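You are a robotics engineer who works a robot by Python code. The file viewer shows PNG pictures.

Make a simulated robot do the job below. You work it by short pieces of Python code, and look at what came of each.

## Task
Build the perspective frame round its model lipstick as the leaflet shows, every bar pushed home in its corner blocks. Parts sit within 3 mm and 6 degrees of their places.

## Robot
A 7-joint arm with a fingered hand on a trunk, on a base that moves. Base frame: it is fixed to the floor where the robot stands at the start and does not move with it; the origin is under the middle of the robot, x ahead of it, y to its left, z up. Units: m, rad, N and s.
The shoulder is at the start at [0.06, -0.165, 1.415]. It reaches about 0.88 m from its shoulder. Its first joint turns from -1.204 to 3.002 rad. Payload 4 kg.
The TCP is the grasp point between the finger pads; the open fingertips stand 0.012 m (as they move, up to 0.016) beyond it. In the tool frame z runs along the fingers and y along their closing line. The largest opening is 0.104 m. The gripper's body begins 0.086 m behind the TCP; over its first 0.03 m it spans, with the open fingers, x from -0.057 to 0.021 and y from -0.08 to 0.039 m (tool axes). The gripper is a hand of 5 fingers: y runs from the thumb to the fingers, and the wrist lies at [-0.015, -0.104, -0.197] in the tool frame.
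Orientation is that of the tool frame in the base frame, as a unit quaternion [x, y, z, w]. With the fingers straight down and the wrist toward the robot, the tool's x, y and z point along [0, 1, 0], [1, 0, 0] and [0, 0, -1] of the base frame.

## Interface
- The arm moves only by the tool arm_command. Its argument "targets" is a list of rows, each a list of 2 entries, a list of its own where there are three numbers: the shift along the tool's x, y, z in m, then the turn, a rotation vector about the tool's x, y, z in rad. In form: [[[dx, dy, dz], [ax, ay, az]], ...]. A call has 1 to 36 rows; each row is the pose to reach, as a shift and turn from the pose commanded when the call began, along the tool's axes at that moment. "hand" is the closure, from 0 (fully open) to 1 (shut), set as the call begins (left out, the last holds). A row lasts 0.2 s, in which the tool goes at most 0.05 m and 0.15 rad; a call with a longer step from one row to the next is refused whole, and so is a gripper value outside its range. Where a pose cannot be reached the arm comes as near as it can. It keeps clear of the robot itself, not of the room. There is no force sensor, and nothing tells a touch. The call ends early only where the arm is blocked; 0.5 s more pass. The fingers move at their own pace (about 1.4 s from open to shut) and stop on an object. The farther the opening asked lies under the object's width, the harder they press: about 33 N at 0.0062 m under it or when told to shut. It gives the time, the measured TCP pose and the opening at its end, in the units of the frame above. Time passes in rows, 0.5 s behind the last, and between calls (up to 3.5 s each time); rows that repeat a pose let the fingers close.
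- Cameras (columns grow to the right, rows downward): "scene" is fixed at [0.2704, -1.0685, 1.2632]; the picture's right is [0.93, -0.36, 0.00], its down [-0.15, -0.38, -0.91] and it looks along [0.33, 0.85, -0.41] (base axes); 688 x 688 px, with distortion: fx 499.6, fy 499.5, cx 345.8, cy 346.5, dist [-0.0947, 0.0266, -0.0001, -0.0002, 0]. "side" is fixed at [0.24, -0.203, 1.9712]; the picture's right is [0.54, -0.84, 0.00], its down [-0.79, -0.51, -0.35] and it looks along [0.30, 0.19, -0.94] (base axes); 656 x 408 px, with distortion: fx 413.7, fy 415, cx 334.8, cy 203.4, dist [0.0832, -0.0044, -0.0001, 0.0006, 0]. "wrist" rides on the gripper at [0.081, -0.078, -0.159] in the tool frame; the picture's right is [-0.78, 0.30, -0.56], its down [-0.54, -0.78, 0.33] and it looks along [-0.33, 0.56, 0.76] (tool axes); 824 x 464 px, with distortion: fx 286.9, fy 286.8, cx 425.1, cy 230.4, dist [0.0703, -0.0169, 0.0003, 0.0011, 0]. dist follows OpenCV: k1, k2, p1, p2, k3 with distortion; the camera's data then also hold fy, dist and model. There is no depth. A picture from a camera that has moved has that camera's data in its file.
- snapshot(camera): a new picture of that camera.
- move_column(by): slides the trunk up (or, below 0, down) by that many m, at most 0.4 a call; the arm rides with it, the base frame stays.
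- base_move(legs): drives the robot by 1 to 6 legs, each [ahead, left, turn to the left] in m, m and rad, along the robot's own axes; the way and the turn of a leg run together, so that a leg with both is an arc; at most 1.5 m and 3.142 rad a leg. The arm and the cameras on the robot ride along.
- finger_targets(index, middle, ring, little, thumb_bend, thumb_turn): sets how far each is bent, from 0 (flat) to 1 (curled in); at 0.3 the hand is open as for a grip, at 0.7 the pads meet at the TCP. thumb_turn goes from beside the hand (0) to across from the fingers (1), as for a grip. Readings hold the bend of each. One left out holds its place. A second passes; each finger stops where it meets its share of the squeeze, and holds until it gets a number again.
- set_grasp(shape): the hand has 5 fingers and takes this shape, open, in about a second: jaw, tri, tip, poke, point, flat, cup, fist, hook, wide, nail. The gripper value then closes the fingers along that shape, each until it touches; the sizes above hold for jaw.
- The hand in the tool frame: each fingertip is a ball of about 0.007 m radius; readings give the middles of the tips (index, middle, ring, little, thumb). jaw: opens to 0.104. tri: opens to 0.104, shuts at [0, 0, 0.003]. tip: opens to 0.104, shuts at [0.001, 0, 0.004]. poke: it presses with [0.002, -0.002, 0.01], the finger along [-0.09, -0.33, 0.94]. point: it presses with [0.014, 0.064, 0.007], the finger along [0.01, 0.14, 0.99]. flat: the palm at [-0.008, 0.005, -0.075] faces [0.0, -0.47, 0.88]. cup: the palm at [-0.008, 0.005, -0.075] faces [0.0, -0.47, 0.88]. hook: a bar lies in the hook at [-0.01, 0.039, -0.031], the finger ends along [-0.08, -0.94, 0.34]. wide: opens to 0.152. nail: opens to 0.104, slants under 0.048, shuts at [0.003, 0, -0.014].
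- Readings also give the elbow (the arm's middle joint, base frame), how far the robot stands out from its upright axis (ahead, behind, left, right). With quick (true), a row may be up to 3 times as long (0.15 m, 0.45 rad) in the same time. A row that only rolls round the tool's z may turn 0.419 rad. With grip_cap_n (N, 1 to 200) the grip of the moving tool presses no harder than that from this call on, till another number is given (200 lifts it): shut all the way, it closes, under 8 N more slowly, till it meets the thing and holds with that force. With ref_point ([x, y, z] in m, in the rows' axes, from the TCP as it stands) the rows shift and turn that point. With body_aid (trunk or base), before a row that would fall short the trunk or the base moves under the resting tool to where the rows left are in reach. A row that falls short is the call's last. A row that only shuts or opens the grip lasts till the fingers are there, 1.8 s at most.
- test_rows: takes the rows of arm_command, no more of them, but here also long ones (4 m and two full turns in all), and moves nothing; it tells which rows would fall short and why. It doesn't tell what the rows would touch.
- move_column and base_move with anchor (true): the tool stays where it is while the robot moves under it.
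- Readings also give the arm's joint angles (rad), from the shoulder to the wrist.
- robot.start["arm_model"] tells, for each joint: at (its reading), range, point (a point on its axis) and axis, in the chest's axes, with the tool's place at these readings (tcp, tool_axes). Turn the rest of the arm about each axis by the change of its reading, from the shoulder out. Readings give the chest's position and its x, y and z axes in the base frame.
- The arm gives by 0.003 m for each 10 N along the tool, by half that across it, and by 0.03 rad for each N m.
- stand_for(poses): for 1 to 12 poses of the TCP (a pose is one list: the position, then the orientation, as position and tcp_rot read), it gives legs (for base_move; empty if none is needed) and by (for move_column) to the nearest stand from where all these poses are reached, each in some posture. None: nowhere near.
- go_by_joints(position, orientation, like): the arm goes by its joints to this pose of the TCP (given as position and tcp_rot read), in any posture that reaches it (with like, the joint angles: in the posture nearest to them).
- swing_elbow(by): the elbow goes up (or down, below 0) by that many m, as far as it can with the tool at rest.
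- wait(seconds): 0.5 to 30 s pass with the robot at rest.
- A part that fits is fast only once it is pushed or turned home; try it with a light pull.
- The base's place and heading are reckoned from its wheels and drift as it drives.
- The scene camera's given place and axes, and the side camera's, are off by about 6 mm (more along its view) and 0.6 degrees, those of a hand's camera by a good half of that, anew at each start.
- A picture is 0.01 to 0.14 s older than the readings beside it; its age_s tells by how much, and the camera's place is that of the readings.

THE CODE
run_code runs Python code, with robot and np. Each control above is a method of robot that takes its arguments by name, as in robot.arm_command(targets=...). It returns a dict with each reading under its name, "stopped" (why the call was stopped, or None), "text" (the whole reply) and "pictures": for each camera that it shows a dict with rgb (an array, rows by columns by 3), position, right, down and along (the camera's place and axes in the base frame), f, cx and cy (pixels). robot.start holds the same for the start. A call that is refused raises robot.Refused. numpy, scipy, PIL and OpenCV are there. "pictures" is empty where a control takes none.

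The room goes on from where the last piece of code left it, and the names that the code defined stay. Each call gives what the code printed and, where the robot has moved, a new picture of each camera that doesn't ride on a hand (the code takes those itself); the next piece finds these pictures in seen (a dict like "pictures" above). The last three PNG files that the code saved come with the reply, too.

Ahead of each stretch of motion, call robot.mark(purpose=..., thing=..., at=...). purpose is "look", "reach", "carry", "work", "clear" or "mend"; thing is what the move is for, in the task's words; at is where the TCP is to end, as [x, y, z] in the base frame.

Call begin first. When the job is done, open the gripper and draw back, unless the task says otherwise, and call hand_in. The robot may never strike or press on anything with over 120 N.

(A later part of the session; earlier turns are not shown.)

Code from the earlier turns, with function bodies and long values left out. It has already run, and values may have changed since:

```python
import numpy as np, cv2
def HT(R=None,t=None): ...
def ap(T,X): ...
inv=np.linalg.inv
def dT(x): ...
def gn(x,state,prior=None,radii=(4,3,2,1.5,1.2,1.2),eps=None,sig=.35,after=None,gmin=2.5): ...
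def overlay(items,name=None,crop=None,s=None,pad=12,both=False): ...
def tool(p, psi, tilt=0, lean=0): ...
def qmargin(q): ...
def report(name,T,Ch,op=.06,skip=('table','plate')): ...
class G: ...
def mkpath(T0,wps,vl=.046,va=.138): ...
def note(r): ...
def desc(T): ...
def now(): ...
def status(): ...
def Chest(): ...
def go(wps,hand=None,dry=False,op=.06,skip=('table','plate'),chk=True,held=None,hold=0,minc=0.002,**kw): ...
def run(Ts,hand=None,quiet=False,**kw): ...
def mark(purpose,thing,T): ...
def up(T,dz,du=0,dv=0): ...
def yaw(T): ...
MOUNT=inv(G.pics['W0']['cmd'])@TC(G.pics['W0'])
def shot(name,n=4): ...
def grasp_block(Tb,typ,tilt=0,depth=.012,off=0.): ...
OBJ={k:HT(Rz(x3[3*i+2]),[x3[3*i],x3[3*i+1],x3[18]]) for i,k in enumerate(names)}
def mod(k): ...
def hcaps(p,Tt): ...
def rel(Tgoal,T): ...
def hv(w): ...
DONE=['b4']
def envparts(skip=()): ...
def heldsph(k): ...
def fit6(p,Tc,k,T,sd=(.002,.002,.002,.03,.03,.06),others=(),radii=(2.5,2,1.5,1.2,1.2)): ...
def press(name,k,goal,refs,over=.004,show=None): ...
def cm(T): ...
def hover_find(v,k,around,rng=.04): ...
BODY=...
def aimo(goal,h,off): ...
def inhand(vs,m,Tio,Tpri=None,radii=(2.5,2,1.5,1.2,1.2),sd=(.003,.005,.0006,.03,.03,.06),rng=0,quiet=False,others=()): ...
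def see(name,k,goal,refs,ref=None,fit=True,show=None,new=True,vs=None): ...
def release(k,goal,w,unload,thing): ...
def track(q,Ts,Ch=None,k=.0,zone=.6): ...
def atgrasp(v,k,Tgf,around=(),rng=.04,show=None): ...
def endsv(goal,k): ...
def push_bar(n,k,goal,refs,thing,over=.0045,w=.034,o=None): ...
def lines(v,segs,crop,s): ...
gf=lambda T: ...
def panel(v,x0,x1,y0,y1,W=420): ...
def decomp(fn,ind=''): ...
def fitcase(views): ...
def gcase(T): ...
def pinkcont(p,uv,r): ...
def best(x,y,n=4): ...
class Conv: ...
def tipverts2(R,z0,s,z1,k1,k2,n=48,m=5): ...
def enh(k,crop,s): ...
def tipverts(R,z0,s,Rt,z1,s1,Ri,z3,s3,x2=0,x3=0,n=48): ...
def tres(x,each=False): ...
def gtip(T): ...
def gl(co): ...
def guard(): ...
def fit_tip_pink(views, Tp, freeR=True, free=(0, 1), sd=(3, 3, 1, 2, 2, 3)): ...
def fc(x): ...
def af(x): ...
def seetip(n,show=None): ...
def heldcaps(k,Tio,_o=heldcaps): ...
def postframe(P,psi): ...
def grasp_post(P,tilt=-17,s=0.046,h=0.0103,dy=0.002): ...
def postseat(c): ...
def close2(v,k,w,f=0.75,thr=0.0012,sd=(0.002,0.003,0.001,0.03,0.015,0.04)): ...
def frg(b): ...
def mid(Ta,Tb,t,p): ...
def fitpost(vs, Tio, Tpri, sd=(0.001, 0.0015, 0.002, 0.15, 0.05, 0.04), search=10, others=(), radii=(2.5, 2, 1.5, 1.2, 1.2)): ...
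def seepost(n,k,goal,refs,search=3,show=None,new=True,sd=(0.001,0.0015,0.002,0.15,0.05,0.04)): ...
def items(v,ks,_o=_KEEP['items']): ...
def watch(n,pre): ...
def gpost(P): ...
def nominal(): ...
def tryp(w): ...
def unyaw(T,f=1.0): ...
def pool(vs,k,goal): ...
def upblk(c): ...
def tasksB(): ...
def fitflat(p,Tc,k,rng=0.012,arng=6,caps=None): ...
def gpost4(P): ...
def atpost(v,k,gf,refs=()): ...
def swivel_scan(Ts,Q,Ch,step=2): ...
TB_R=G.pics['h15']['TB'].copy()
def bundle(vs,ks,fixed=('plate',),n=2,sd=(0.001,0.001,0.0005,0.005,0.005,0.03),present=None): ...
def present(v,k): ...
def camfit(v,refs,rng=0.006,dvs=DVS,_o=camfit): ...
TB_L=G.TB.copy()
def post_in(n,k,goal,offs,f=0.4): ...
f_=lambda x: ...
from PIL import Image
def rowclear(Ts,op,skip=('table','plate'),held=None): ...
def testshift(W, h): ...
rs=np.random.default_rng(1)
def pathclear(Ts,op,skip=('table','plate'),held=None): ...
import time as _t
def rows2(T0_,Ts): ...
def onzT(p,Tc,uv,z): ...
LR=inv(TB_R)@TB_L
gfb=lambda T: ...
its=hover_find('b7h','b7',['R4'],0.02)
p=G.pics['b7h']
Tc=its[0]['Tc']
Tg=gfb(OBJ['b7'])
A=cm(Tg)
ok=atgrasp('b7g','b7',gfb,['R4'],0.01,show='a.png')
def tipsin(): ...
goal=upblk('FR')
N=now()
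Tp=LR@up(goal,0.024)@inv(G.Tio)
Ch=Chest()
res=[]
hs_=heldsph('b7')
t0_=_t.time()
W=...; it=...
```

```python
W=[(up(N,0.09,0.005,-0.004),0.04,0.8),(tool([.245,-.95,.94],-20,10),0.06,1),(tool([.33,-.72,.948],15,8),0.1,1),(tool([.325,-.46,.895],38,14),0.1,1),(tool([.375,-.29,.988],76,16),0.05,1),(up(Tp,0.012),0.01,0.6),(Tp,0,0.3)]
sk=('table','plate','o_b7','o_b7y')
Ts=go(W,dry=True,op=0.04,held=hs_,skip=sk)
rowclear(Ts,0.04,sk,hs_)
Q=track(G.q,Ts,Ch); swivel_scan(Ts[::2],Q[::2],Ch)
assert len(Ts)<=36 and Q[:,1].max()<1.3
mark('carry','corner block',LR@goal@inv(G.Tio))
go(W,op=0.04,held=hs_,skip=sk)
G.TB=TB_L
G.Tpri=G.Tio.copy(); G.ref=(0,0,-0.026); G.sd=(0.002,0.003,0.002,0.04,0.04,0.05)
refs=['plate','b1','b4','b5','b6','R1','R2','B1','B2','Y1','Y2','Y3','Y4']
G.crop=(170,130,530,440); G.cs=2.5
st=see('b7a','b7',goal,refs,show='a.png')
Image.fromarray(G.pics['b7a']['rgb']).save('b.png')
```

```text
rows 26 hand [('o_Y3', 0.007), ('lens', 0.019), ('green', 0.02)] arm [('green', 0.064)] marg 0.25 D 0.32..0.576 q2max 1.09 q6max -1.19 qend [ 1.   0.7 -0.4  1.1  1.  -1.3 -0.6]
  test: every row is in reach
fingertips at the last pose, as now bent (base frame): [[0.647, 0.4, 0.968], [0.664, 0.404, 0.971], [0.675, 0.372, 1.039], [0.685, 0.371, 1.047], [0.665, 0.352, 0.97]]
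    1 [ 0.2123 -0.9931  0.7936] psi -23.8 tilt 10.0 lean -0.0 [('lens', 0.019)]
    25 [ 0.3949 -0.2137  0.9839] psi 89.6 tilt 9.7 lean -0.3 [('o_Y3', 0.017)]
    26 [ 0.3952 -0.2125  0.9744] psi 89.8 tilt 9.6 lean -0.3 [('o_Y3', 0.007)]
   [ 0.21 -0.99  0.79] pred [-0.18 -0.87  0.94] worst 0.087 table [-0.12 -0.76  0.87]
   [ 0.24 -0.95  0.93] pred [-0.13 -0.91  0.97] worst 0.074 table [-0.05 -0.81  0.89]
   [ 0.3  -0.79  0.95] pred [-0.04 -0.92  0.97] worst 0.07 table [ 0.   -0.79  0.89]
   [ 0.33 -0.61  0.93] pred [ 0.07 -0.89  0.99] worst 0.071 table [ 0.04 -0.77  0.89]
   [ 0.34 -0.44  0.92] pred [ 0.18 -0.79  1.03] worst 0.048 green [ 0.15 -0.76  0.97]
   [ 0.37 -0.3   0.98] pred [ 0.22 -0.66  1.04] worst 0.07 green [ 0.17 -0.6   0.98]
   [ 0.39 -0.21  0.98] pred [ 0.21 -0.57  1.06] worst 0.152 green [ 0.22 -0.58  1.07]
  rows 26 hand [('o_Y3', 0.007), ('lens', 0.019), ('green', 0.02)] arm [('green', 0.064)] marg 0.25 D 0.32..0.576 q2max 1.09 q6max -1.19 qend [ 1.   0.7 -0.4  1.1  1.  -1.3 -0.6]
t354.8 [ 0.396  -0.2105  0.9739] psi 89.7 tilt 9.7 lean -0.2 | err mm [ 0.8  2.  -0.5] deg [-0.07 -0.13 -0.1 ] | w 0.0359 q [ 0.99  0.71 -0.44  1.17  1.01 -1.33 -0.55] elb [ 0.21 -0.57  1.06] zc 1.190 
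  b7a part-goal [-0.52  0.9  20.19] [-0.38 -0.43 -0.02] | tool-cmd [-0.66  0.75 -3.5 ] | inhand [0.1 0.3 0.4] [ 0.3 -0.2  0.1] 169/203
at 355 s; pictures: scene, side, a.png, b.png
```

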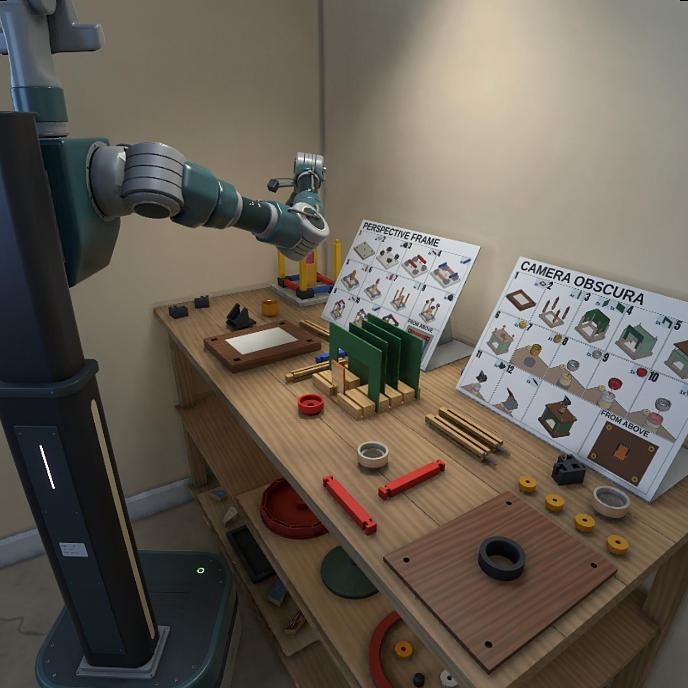

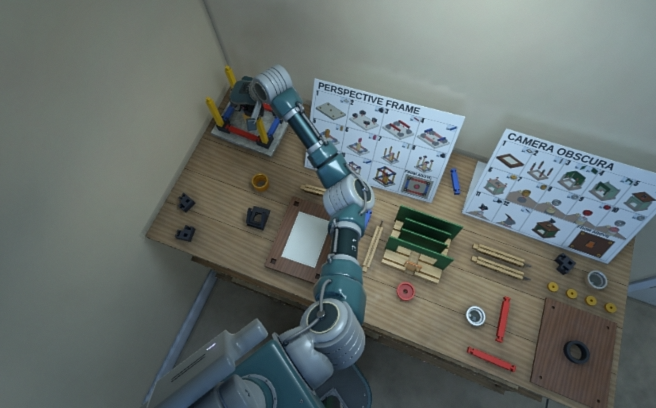

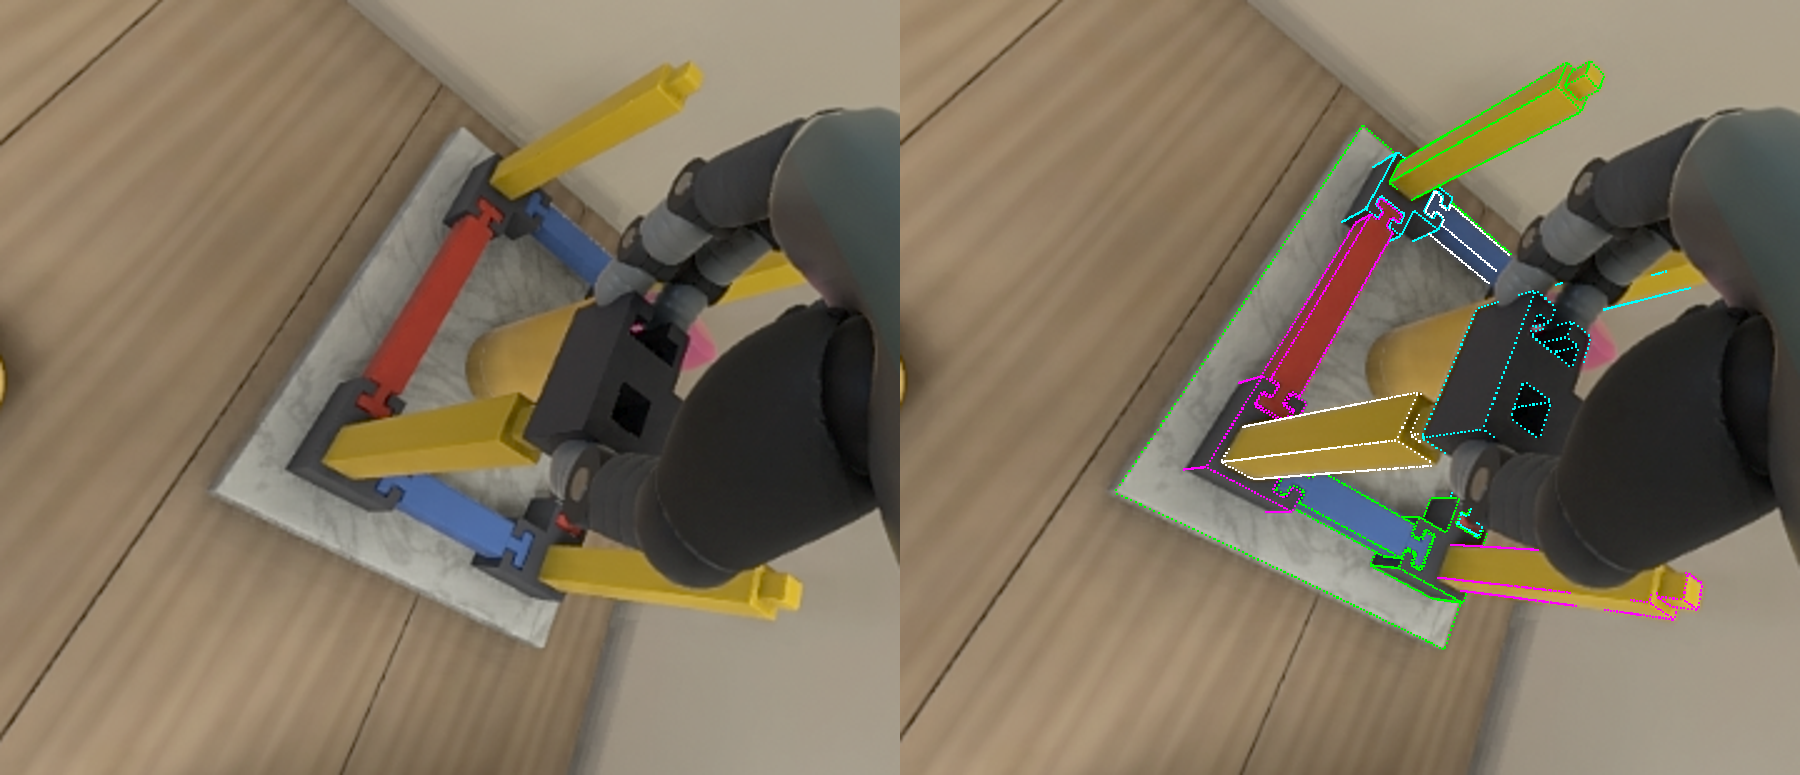

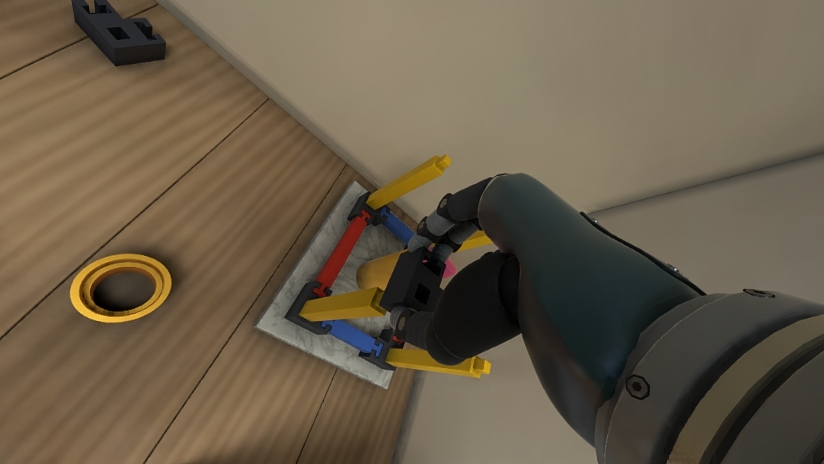

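```python
def present(v,k): return not (k=='Y3' and v in ('y4rel','y3a','y3b'))
B0={k:OBJ[k].copy() for k in ('Y1','Y2','Y3','Y4')}
bundle(['y4rel','y3a','y3b','y3rel','b7a'],['Y1','Y2','Y3','Y4'],fixed=('plate','b1','b4','b5','b6','R1','R2','B1','B2'),n=2,sd=(0.001,0.001,0.0005,0.01,0.01,0.02),present=present)
PO={'BL':'Y1','BR':'Y2','FR':'Y3','FL':'Y4'}
def posttop(c):
    P=OBJ[PO[c]]; s=np.sign(P[2,2]); return ap(P,[0,0,0.0646*s])
for c in PO: print(c,np.round((posttop(c)-upblk(c)[:3,3]+[0,0,0.026])*1000,2),rel(B0[PO[c]],OBJ[PO[c]]))
def upgoal(c):
    T=upblk(c).copy(); T[:3,3]=posttop(c)+[0,0,0.026]; return T
goal=upgoal('FR')
st=see('b7a','b7',goal,refs,new=False,show='a.png')
```

```text
pass 0 [8658, 11435]
   Y1 [-0.77 -0.23  0.11] [ 0.1  -0.19 -0.36] 851 899;   Y2 [-0.19 -0.14  0.49] [ 0.08 -0.27  0.52] 1175 1255;   Y3 [0.09 0.11 0.6 ] [-0.03 -0.    0.54] 540 561;   Y4 [0.14 0.13 0.38] [-0.04 -0.15  0.22] 1502 1610;
pass 1 [8926, 11556]
   Y1 [-0.04 -0.    0.04] [ 0.   -0.03 -0.01] 853 900;   Y2 [ 0.04 -0.04  0.07] [-0.01  0.03  0.04] 1176 1256;   Y3 [0.03 0.01 0.02] [-0.05  0.05  0.01] 542 561;   Y4 [0.01 0.03 0.02] [-0.02  0.    0.02] 1507 1608;
BL [-1.06 -0.43  0.72] (array([-0.81, -0.23,  0.14]), array([ 0.1 , -0.22, -0.37]))
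BR [-0.3  -0.11  0.42] (array([-0.15, -0.19,  0.57]), array([ 0.07, -0.24,  0.57]))
FR [0.18 0.22 0.61] (array([0.12, 0.12, 0.62]), array([-0.09,  0.05,  0.55]))
FL [-0.01  0.22  0.39] (array([0.15, 0.16, 0.39]), array([-0.05, -0.15,  0.24]))
  b7a part-goal [-0.68  0.72 19.88] [-0.42 -0.4  -0.04] | tool-cmd [-0.64  0.8  -3.19] | inhand [0.1 0.3 0.4] [ 0.3 -0.2  0.1] 169/203
at 355 s; pictures: a.png
```

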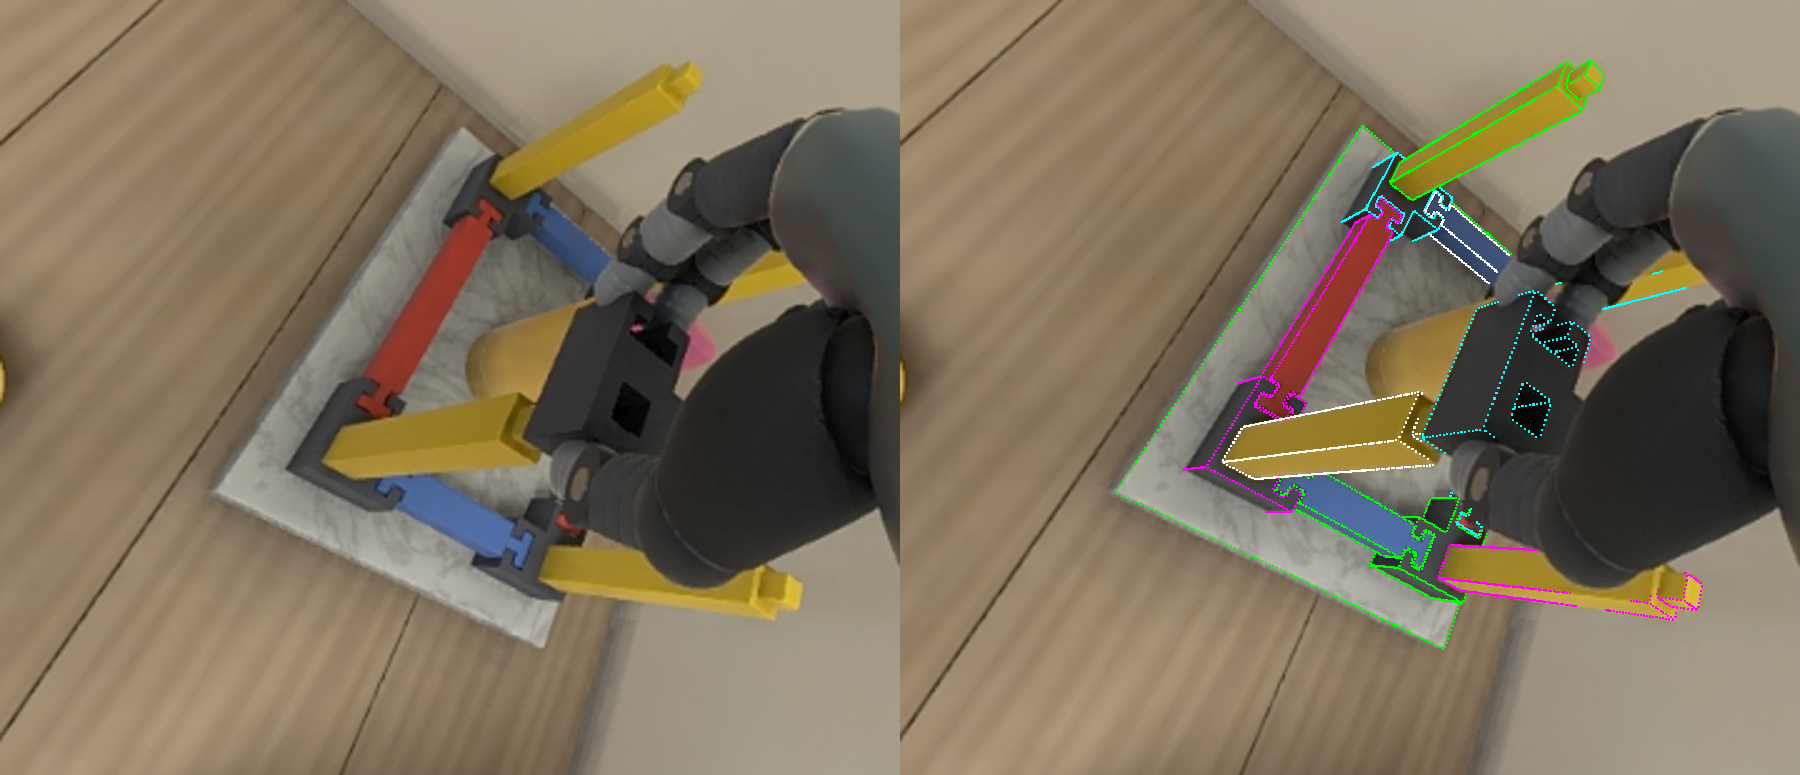

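```python
mark('work','corner block',goal@inv(G.Tio))
go([(aimo(goal,0.0152,[-0.9,0.2,-3.6]),0,0.15)],chk=False,hold=1,quiet=True)
st=see('b7b','b7',goal,refs,show='a.png',vs=['b7a']); status()
```

```text
b7b part-goal [ 0.45  0.68 15.74] [-0.25  0.21  0.03] | tool-cmd [-0.37  0.98 -3.12] | inhand [0.1 0.3 0.4] [ 0.5 -0.2  0.1] 338/406
t355.4 [ 0.407  -0.2096  0.9698] psi 89.3 tilt 9.2 lean -0.5 | err mm [ 0.8  1.8 -0.4] deg [-0.2   0.01 -0.01] | w 0.0359 q [ 0.98  0.71 -0.43  1.16  1.02 -1.32 -0.56] elb [ 0.22 -0.57  1.06] zc 1.190
at 355 s; pictures: scene, side, a.png
```

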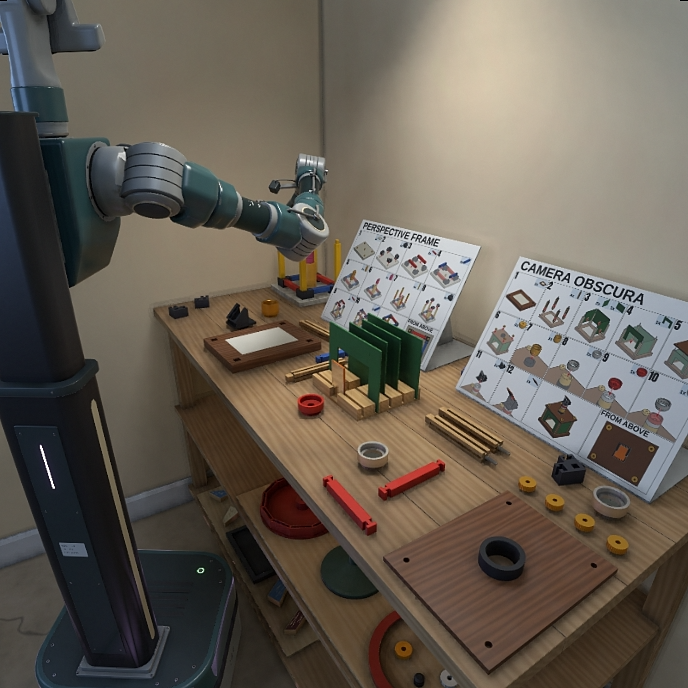

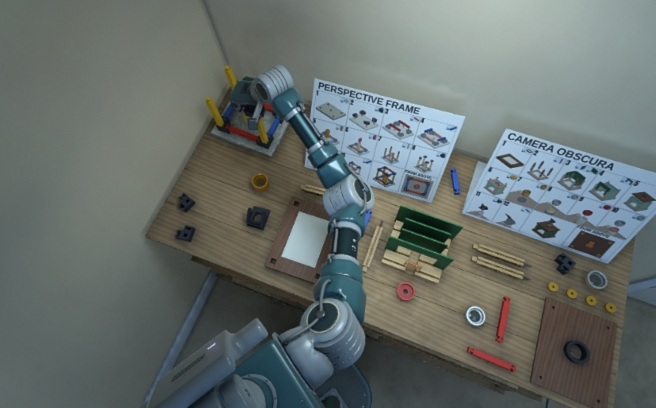

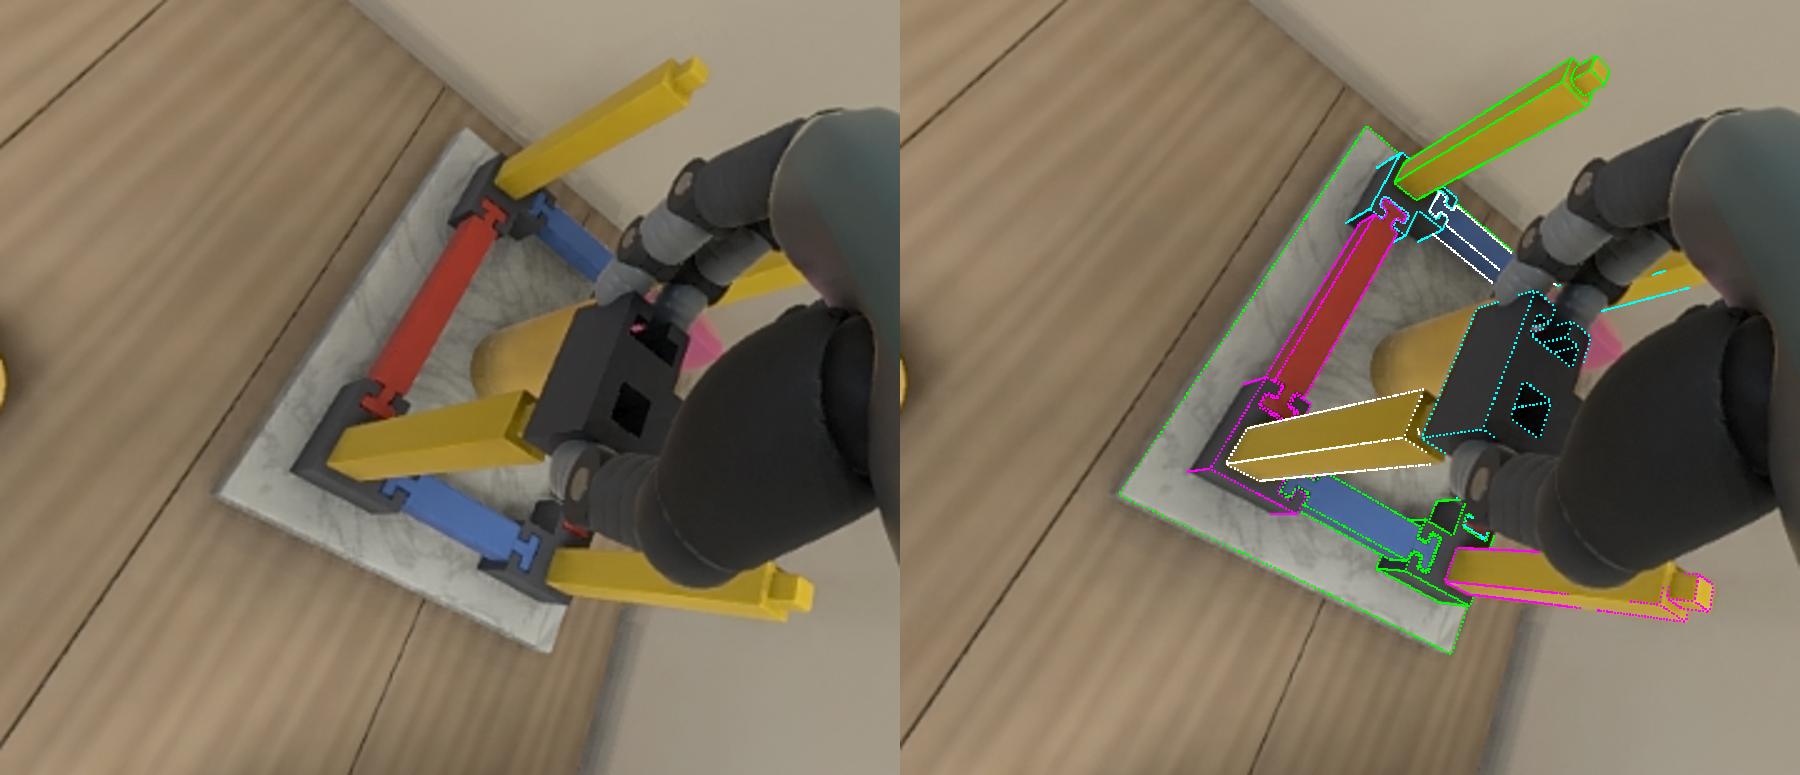

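```python
def blk_in(n,k,goal,f=0.8,h1=0.0085,over=0.004,dm=(0,0)):
    e=G.off[0].copy()
    A=up(now(),-max(0,min(0.002,(e[2]-14.2)/1000)),-(f*e[0]+dm[0])/1000,-(f*e[1]+dm[1])/1000)
    h=max(e[2]/1000-0.002,0.0142) if e[2]>14.2 else e[2]/1000
    dd=h-h1
    run([A]+[up(A,-dd*x) for x in (0.1,0.3,0.55,0.8,1)],quiet=True)
    see(n+'a',k,goal,refs,show='a.png')
    if G.off[0][2]>10.6 or np.hypot(*G.off[0][:2])>1.8:
        print('NOT entered'); status(); return False
    press(n+'b',k,goal,refs,over,show='a.png'); status()
    return G.off[0][2]<0.9
ok=blk_in('b7i','b7',goal); print(ok)
```

```text
b7ia part-goal [-1.97 -1.01  8.88] [-0.25  0.33 -0.05] | tool-cmd [-2.28 -0.1  -2.83] | inhand [0.2 0.2 0.2] [ 0.6 -0.1  0.3] 163/204
NOT entered
t357.1 [ 0.4043 -0.2105  0.9627] psi 89.3 tilt 9.3 lean -0.6 | err mm [-1.5  1.4 -0.3] deg [-0.1  -0.11 -0.  ] | w 0.0359 q [ 0.96  0.71 -0.43  1.17  1.02 -1.31 -0.55] elb [ 0.22 -0.57  1.06] zc 1.190 
False
at 357 s; pictures: scene, side, a.png
```

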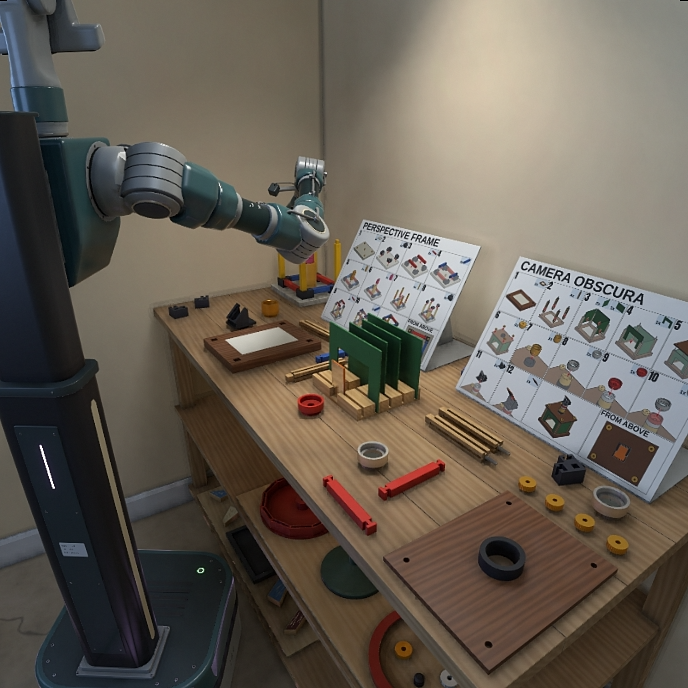

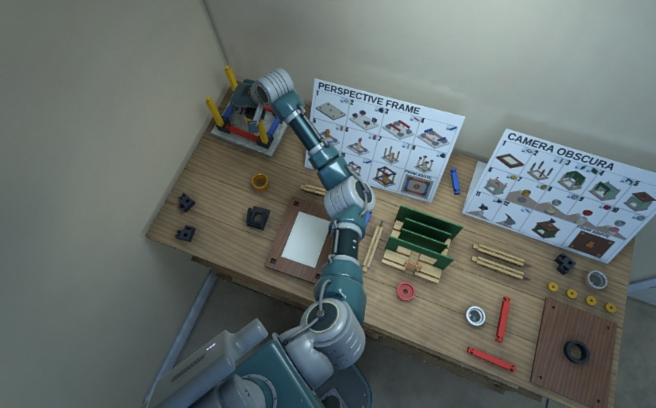

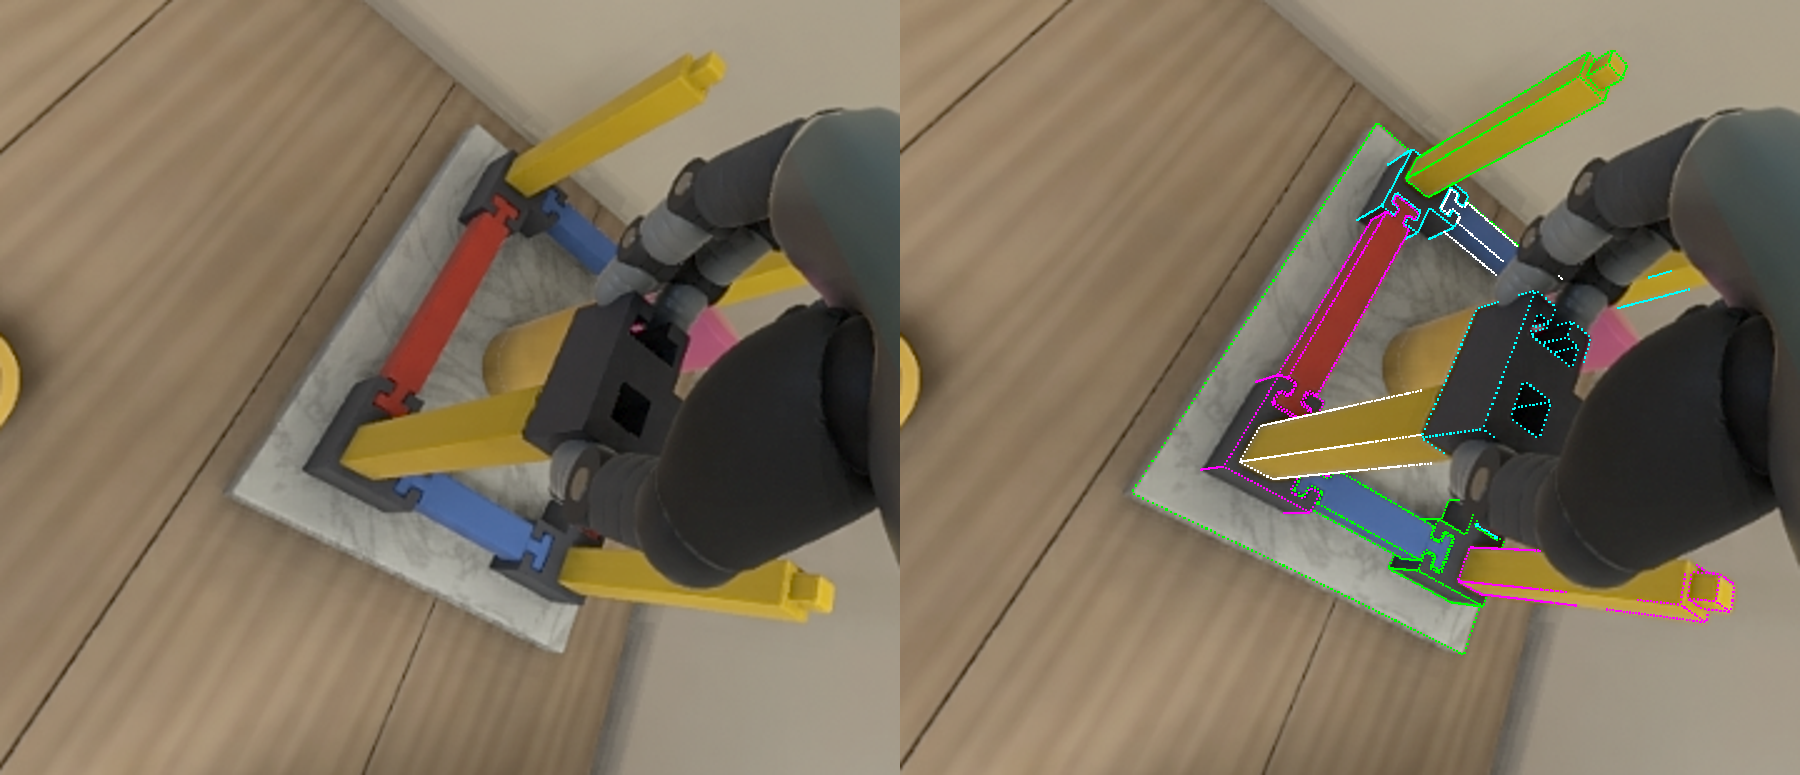

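```python
def postnow(v,c,k=None):
    p=G.pics[v]; Tc=camfit(v,[r for r in refs if r!=PO[c]])[0]['Tc']
    ot=[(mod(j),OBJ[j]) for j in DONE if j!=PO[c]]
    if k: ot.append((mod(k),G.Tt@G.Tio))
    P=OBJ[PO[c]]; s=np.sign(P[2,2]); F=P@HT(None,[0,0,-0.0646*s]); m=mod(PO[c])
    cp=hcaps(p,Tc@inv(MOUNT@dT(G.xh)))
    f=lambda x:[dict(p=p,Tc=Tc,m=m,T=F@dT(x)@inv(F)@P,caps=cp,mask=BODY,others=ot)]
    x,info=gn(np.zeros(6),f,prior=lambda x:x/np.array((0.0003,0.0003,0.0003,0.03,0.03,0.02)),radii=(2.5,2,1.5,1.2,1.2),gmin=1.5)
    T=f(x)[0]['T']
    print('  post',c,'top moved',np.round((ap(T,[0,0,0.0646*s])-ap(P,[0,0,0.0646*s]))*1000,2),'sd deg',np.round(np.degrees(info['sd'][3:]),2),info['inl'],info['n'])
    return T
postnow('b7b','FR','b7'); postnow('b7ia','FR','b7')
```

```text
post FR top moved [ 0.79  0.52 -0.04] sd deg [0.23 0.33 0.35] 263 268
  post FR top moved [-0.3   0.66 -0.04] sd deg [0.26 0.37 0.35] 252 255
at 357 s; pictures: none, as the robot has not moved
```

```python
def press2(n,k,goal,over=0.004,f=0.6,step=0.0022):
    A=now(); e=G.off[0]/1000; d=e[2]+over; m=int(np.ceil(d/step))
    run([up(A,-d*x,-f*e[0]*min(1,2.5*x),-f*e[1]*min(1,2.5*x)) for x in np.linspace(0,1,m+1)[1:]],quiet=True)
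    sd=G.sd; G.sd=(0.003,0.005,0.003,0.05,0.05,0.06)
    see(n,k,goal,refs,show='a.png'); status()
press2('b7ib','b7',goal)
```

```text
b7ib part-goal [-0.12  0.55  0.11] [-0.75  0.08  0.47] | tool-cmd [-2.03  0.91  0.79] | inhand [-0.2  0.3 -0.1] [ 1.1 -0.2 -0.3] 171/204
t358.7 [ 0.4064 -0.2091  0.9521] psi 89.3 tilt 9.3 lean -0.6 | err mm [-0.6  2.2  2. ] deg [-0.1  -0.11 -0.  ] | w 0.0360 q [ 0.95  0.7  -0.43  1.15  1.01 -1.29 -0.57] elb [ 0.21 -0.57  1.05] zc 1.189
at 359 s; pictures: scene, side, a.png
```

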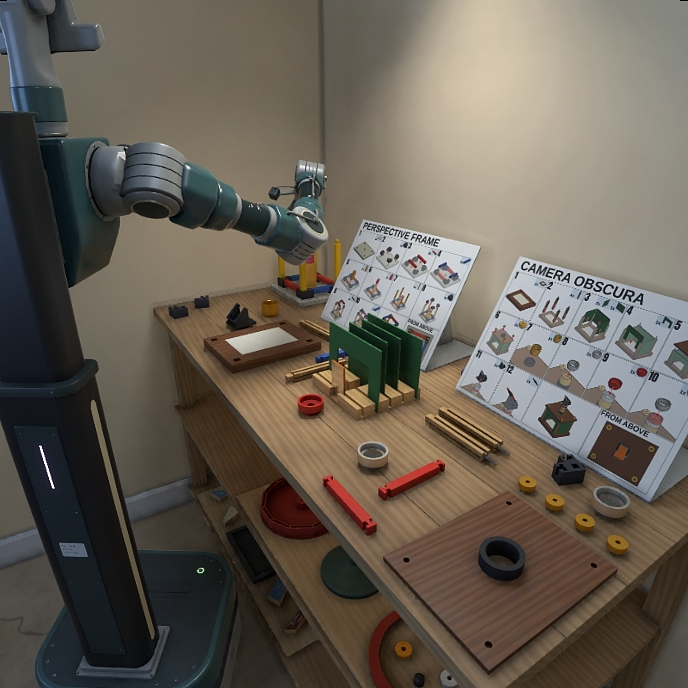

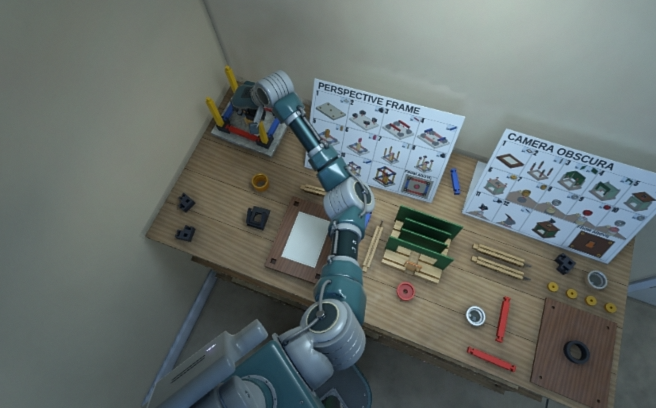

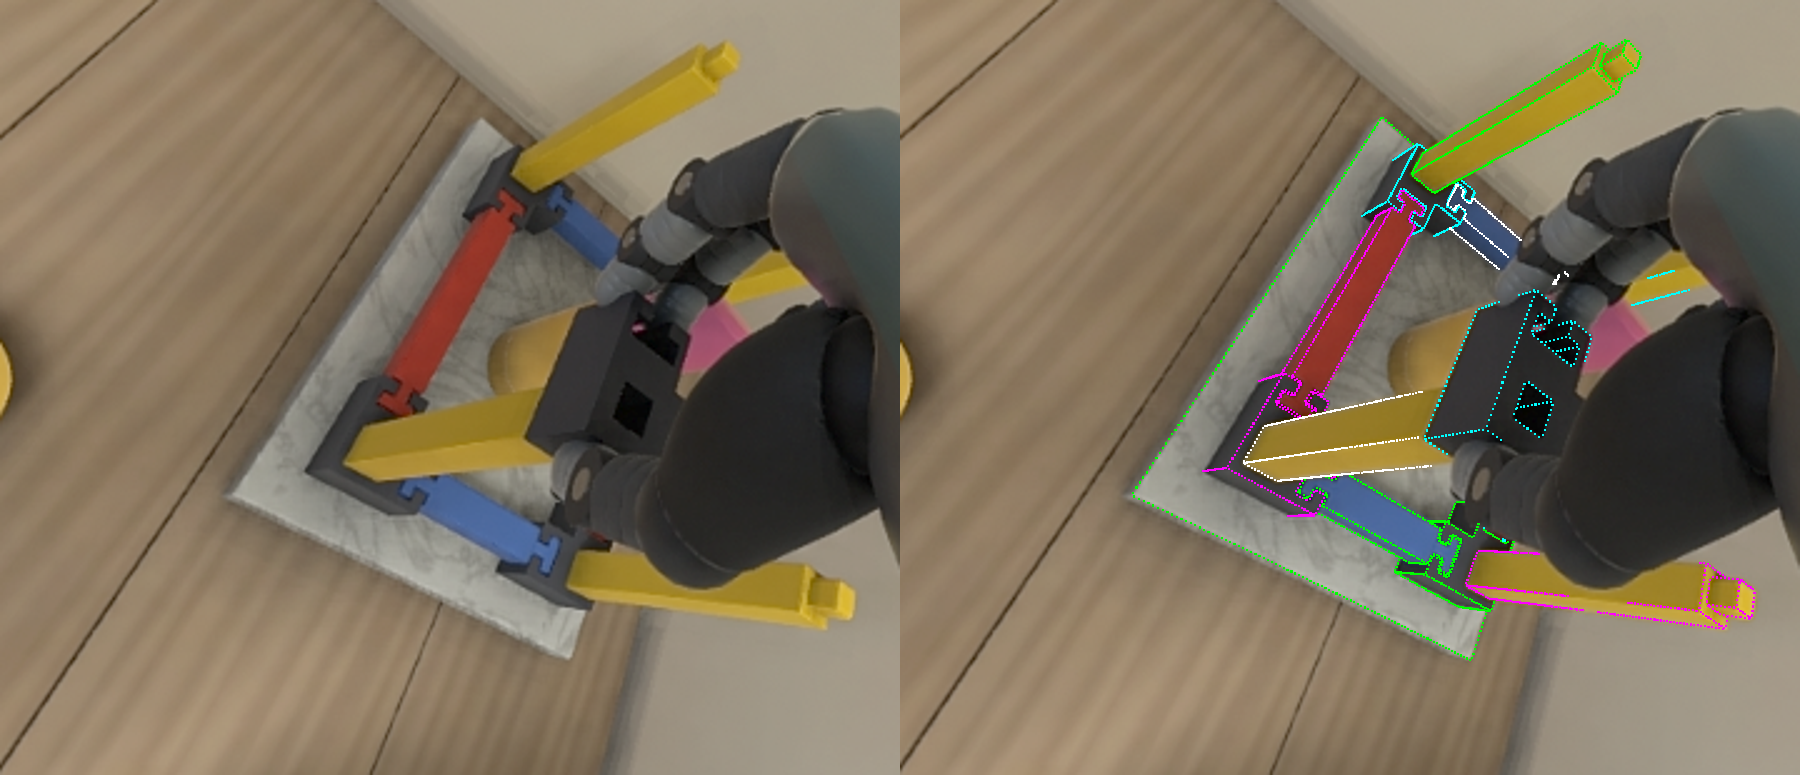

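```python
release('b7',goal,0.058,0.0035,'corner block'); status()
p=shot('b7rel')
st=camfit('b7rel',refs); Tc=st[0]['Tc']
T,its=fit6(p,Tc,'b7',OBJ['b7']); overlay(its,'a.png',s=3,pad=50,both=True)
envparts(skip=('tip','case'))
G.TB=TB_R; N=now(); Ch=Chest()
gfb=lambda T: grasp_block(T,270,22,off=0.0076)
Tg=gfb(OBJ['b8']); print(desc(Tg)); Hh=up(Tg,0.05)
report('b8',Tg,Ch,0.055,skip=('table','plate','o_b8','o_b8y'))
report('b8h',Hh,Ch,0.055,skip=('table','plate','o_b8','o_b8y'))
W=[(up(N,0.04,-0.003,-0.006),0.02,0.6),(tool([.365,-.33,.985],68,14),0.08,1),(tool([.335,-.52,.935],32,14),0.1,1),(tool([.32,-.75,.945],2,16),0.1,1),(tool([.335,-1.02,.92],-20,22),0.08,1),(up(Tg,0.075,-0.01,0.015),0.03,1),(Hh,0,0.5)]
Ts=go(W,dry=True,op=0.056,skip=('table','plate','o_b7','o_b7y'))
rowclear(Ts,0.056)
Q=track(G.q,Ts,Ch); swivel_scan(Ts[::2],Q[::2],Ch)
```

```text
t359.8 [ 0.4079 -0.2096  0.9532] psi 89.3 tilt 9.3 lean -0.5 | err mm [ 0.9  1.7 -0.4] deg [-0.22 -0.1  -0.01] | w 0.0559 q [ 0.96  0.71 -0.43  1.15  1.02 -1.29 -0.57] elb [ 0.21 -0.57  1.05] zc 1.189 
  fit6 b7 [ 0.11  0.46 -0.24] [-0.31  0.14  0.68] sd [0.25 0.2  0.35] 203 191
[ 0.3605 -1.1806  0.7773] psi -24.0 tilt 22.0 lean 0.0
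b8 D0.612 [('leaf2', 0.004), ('nuts', 0.019)]  | q6+1 sw -110..60 best 60 [0.1 0.9 2.4 0.9 2.7 0.9 2.2] c0.03 | q6-1 sw -110..60 best 0 [-0.4  0.7  1.8  0.9  0.2 -0.9 -0.4] c0.08
b8h D0.596 [('leaf2', 0.029), ('nuts', 0.051)]  | q6+1 sw -120..70 best 60 [0.1 0.9 2.3 1.  2.7 1.  2.2] c0.05 | q6-1 sw -120..70 best 0 [-0.5  0.7  1.8  1.   0.2 -1.1 -0.4] c0.09
  rows 26 hand [('o_Y3', 0.024), ('leaf2', 0.029), ('green', 0.03)] arm [('green', 0.078)] marg 0.21 D 0.31..0.596 q2max 1.21 q6max -0.97 qend [-0.8  0.7  1.5  1.   0.5 -1.  -0.1]
  test: every row is in reach
fingertips at the last pose, as now bent (base frame): [[0.876, -0.577, 0.822], [0.873, -0.593, 0.828], [0.832, -0.575, 0.894], [0.828, -0.582, 0.903], [0.804, -0.57, 0.826]]
    1 [ 0.396  -0.2148  0.968 ] psi 89.9 tilt 9.2 lean -0.7 [('o_b7y', 0.005)]
   [ 0.4  -0.21  0.97] pred [ 0.22 -0.58  1.05] worst 0.141 green [ 0.22 -0.58  1.06]
   [ 0.36 -0.34  0.98] pred [ 0.22 -0.71  1.05] worst 0.048 green [ 0.19 -0.66  0.99]
   [ 0.34 -0.51  0.94] pred [ 0.16 -0.84  1.05] worst 0.059 green [ 0.14 -0.81  0.98]
   [ 0.32 -0.69  0.94] pred [ 0.04 -0.9   1.  ] worst 0.074 table [ 0.03 -0.78  0.9 ]
   [ 0.33 -0.88  0.93] pred [-0.03 -0.92  0.98] worst 0.074 table [ 0.01 -0.79  0.89]
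   [ 0.34 -1.05  0.9 ] pred [-0.04 -0.93  0.99] worst 0.072 green [ 0.04 -0.81  0.91]
   [ 0.36 -1.18  0.84] pred [ 0.   -0.93  1.01] worst 0.05 green [ 0.11 -0.82  0.96]
at 360 s; pictures: scene, side, a.png
```

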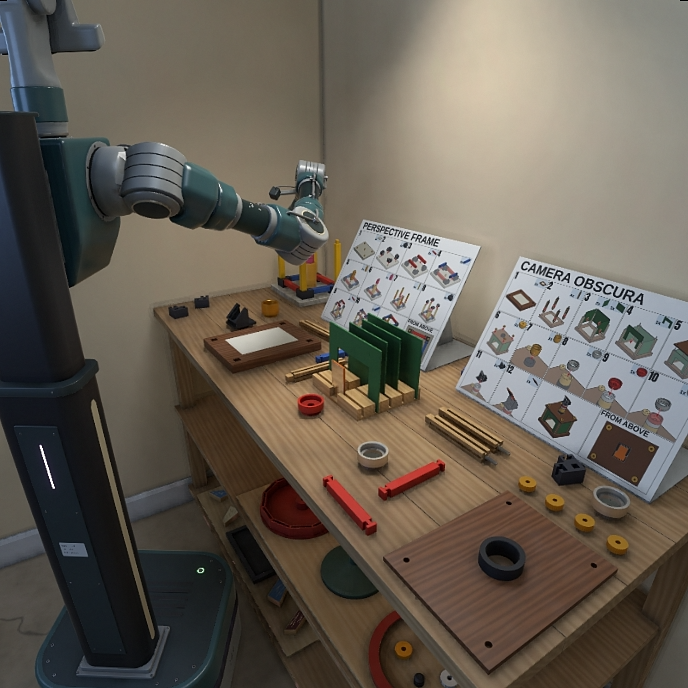

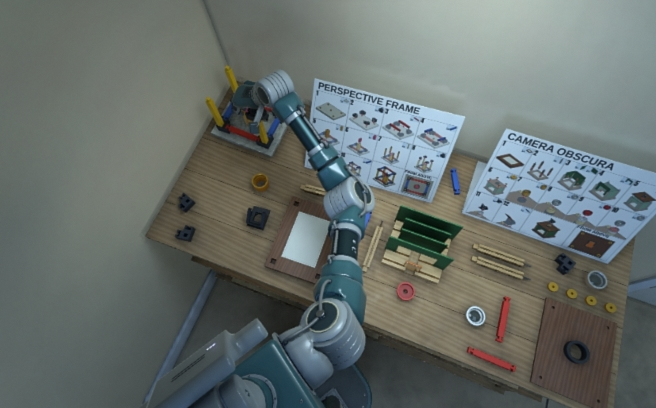

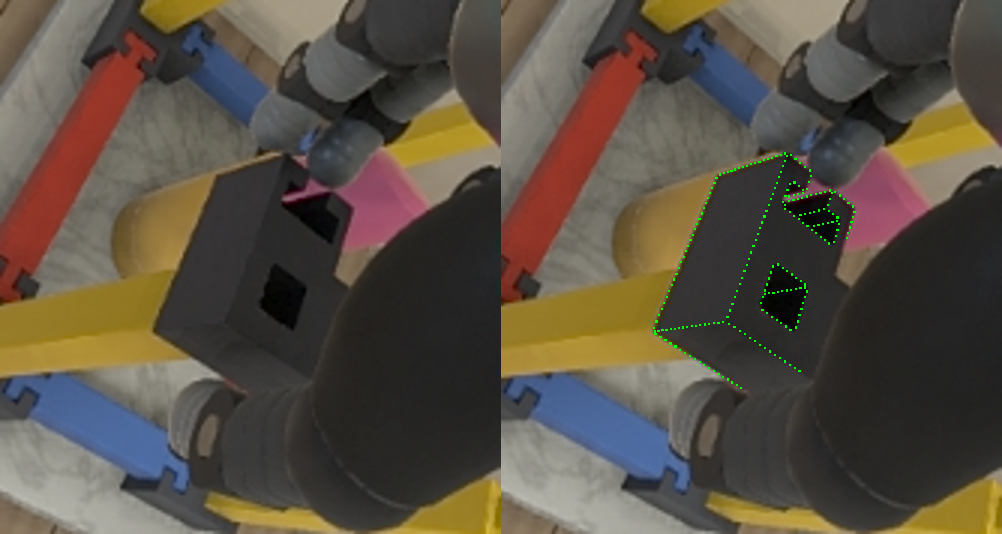

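```python
W[0]=(up(N,0.045,0,0),0.018,0.6)
mark('reach','corner block',Tg)
go(W,op=0.056,skip=('table','plate','o_b7','o_b7y'))
its=hover_find('b8h','b8',[],0.02)
overlay(its,'a.png',s=3,pad=70,both=True)
Image.fromarray(G.pics['b8h']['rgb']).save('b.png')
```

```text
rows 27 hand [('o_Y3', 0.022), ('leaf2', 0.029), ('o_b8', 0.03)] arm [('green', 0.078)] marg 0.21 D 0.31..0.596 q2max 1.24 q6max -0.97 qend [-0.8  0.7  1.5  1.   0.5 -1.  -0.1]
t366.2 [ 0.3607 -1.1806  0.8278] psi -23.8 tilt 21.8 lean -0.2 | err mm [ 0.3 -0.   0.5] deg [ 0.05 -0.27  0.25] | w 0.0587 q [-0.82  0.66  1.53  1.04  0.49 -0.97 -0.05] elb [ 0.   -0.93  1.01] zc 1.189 
   coarse [0.0003 0.0003 0.4   ] score 0.55
   b8 moved [0.01 0.01 0.  ] [0.   0.   0.07] inl 349 431 tool-cmd [-2.4  0.8 -0.2]
at 366 s; pictures: scene, side, a.png, b.png
```

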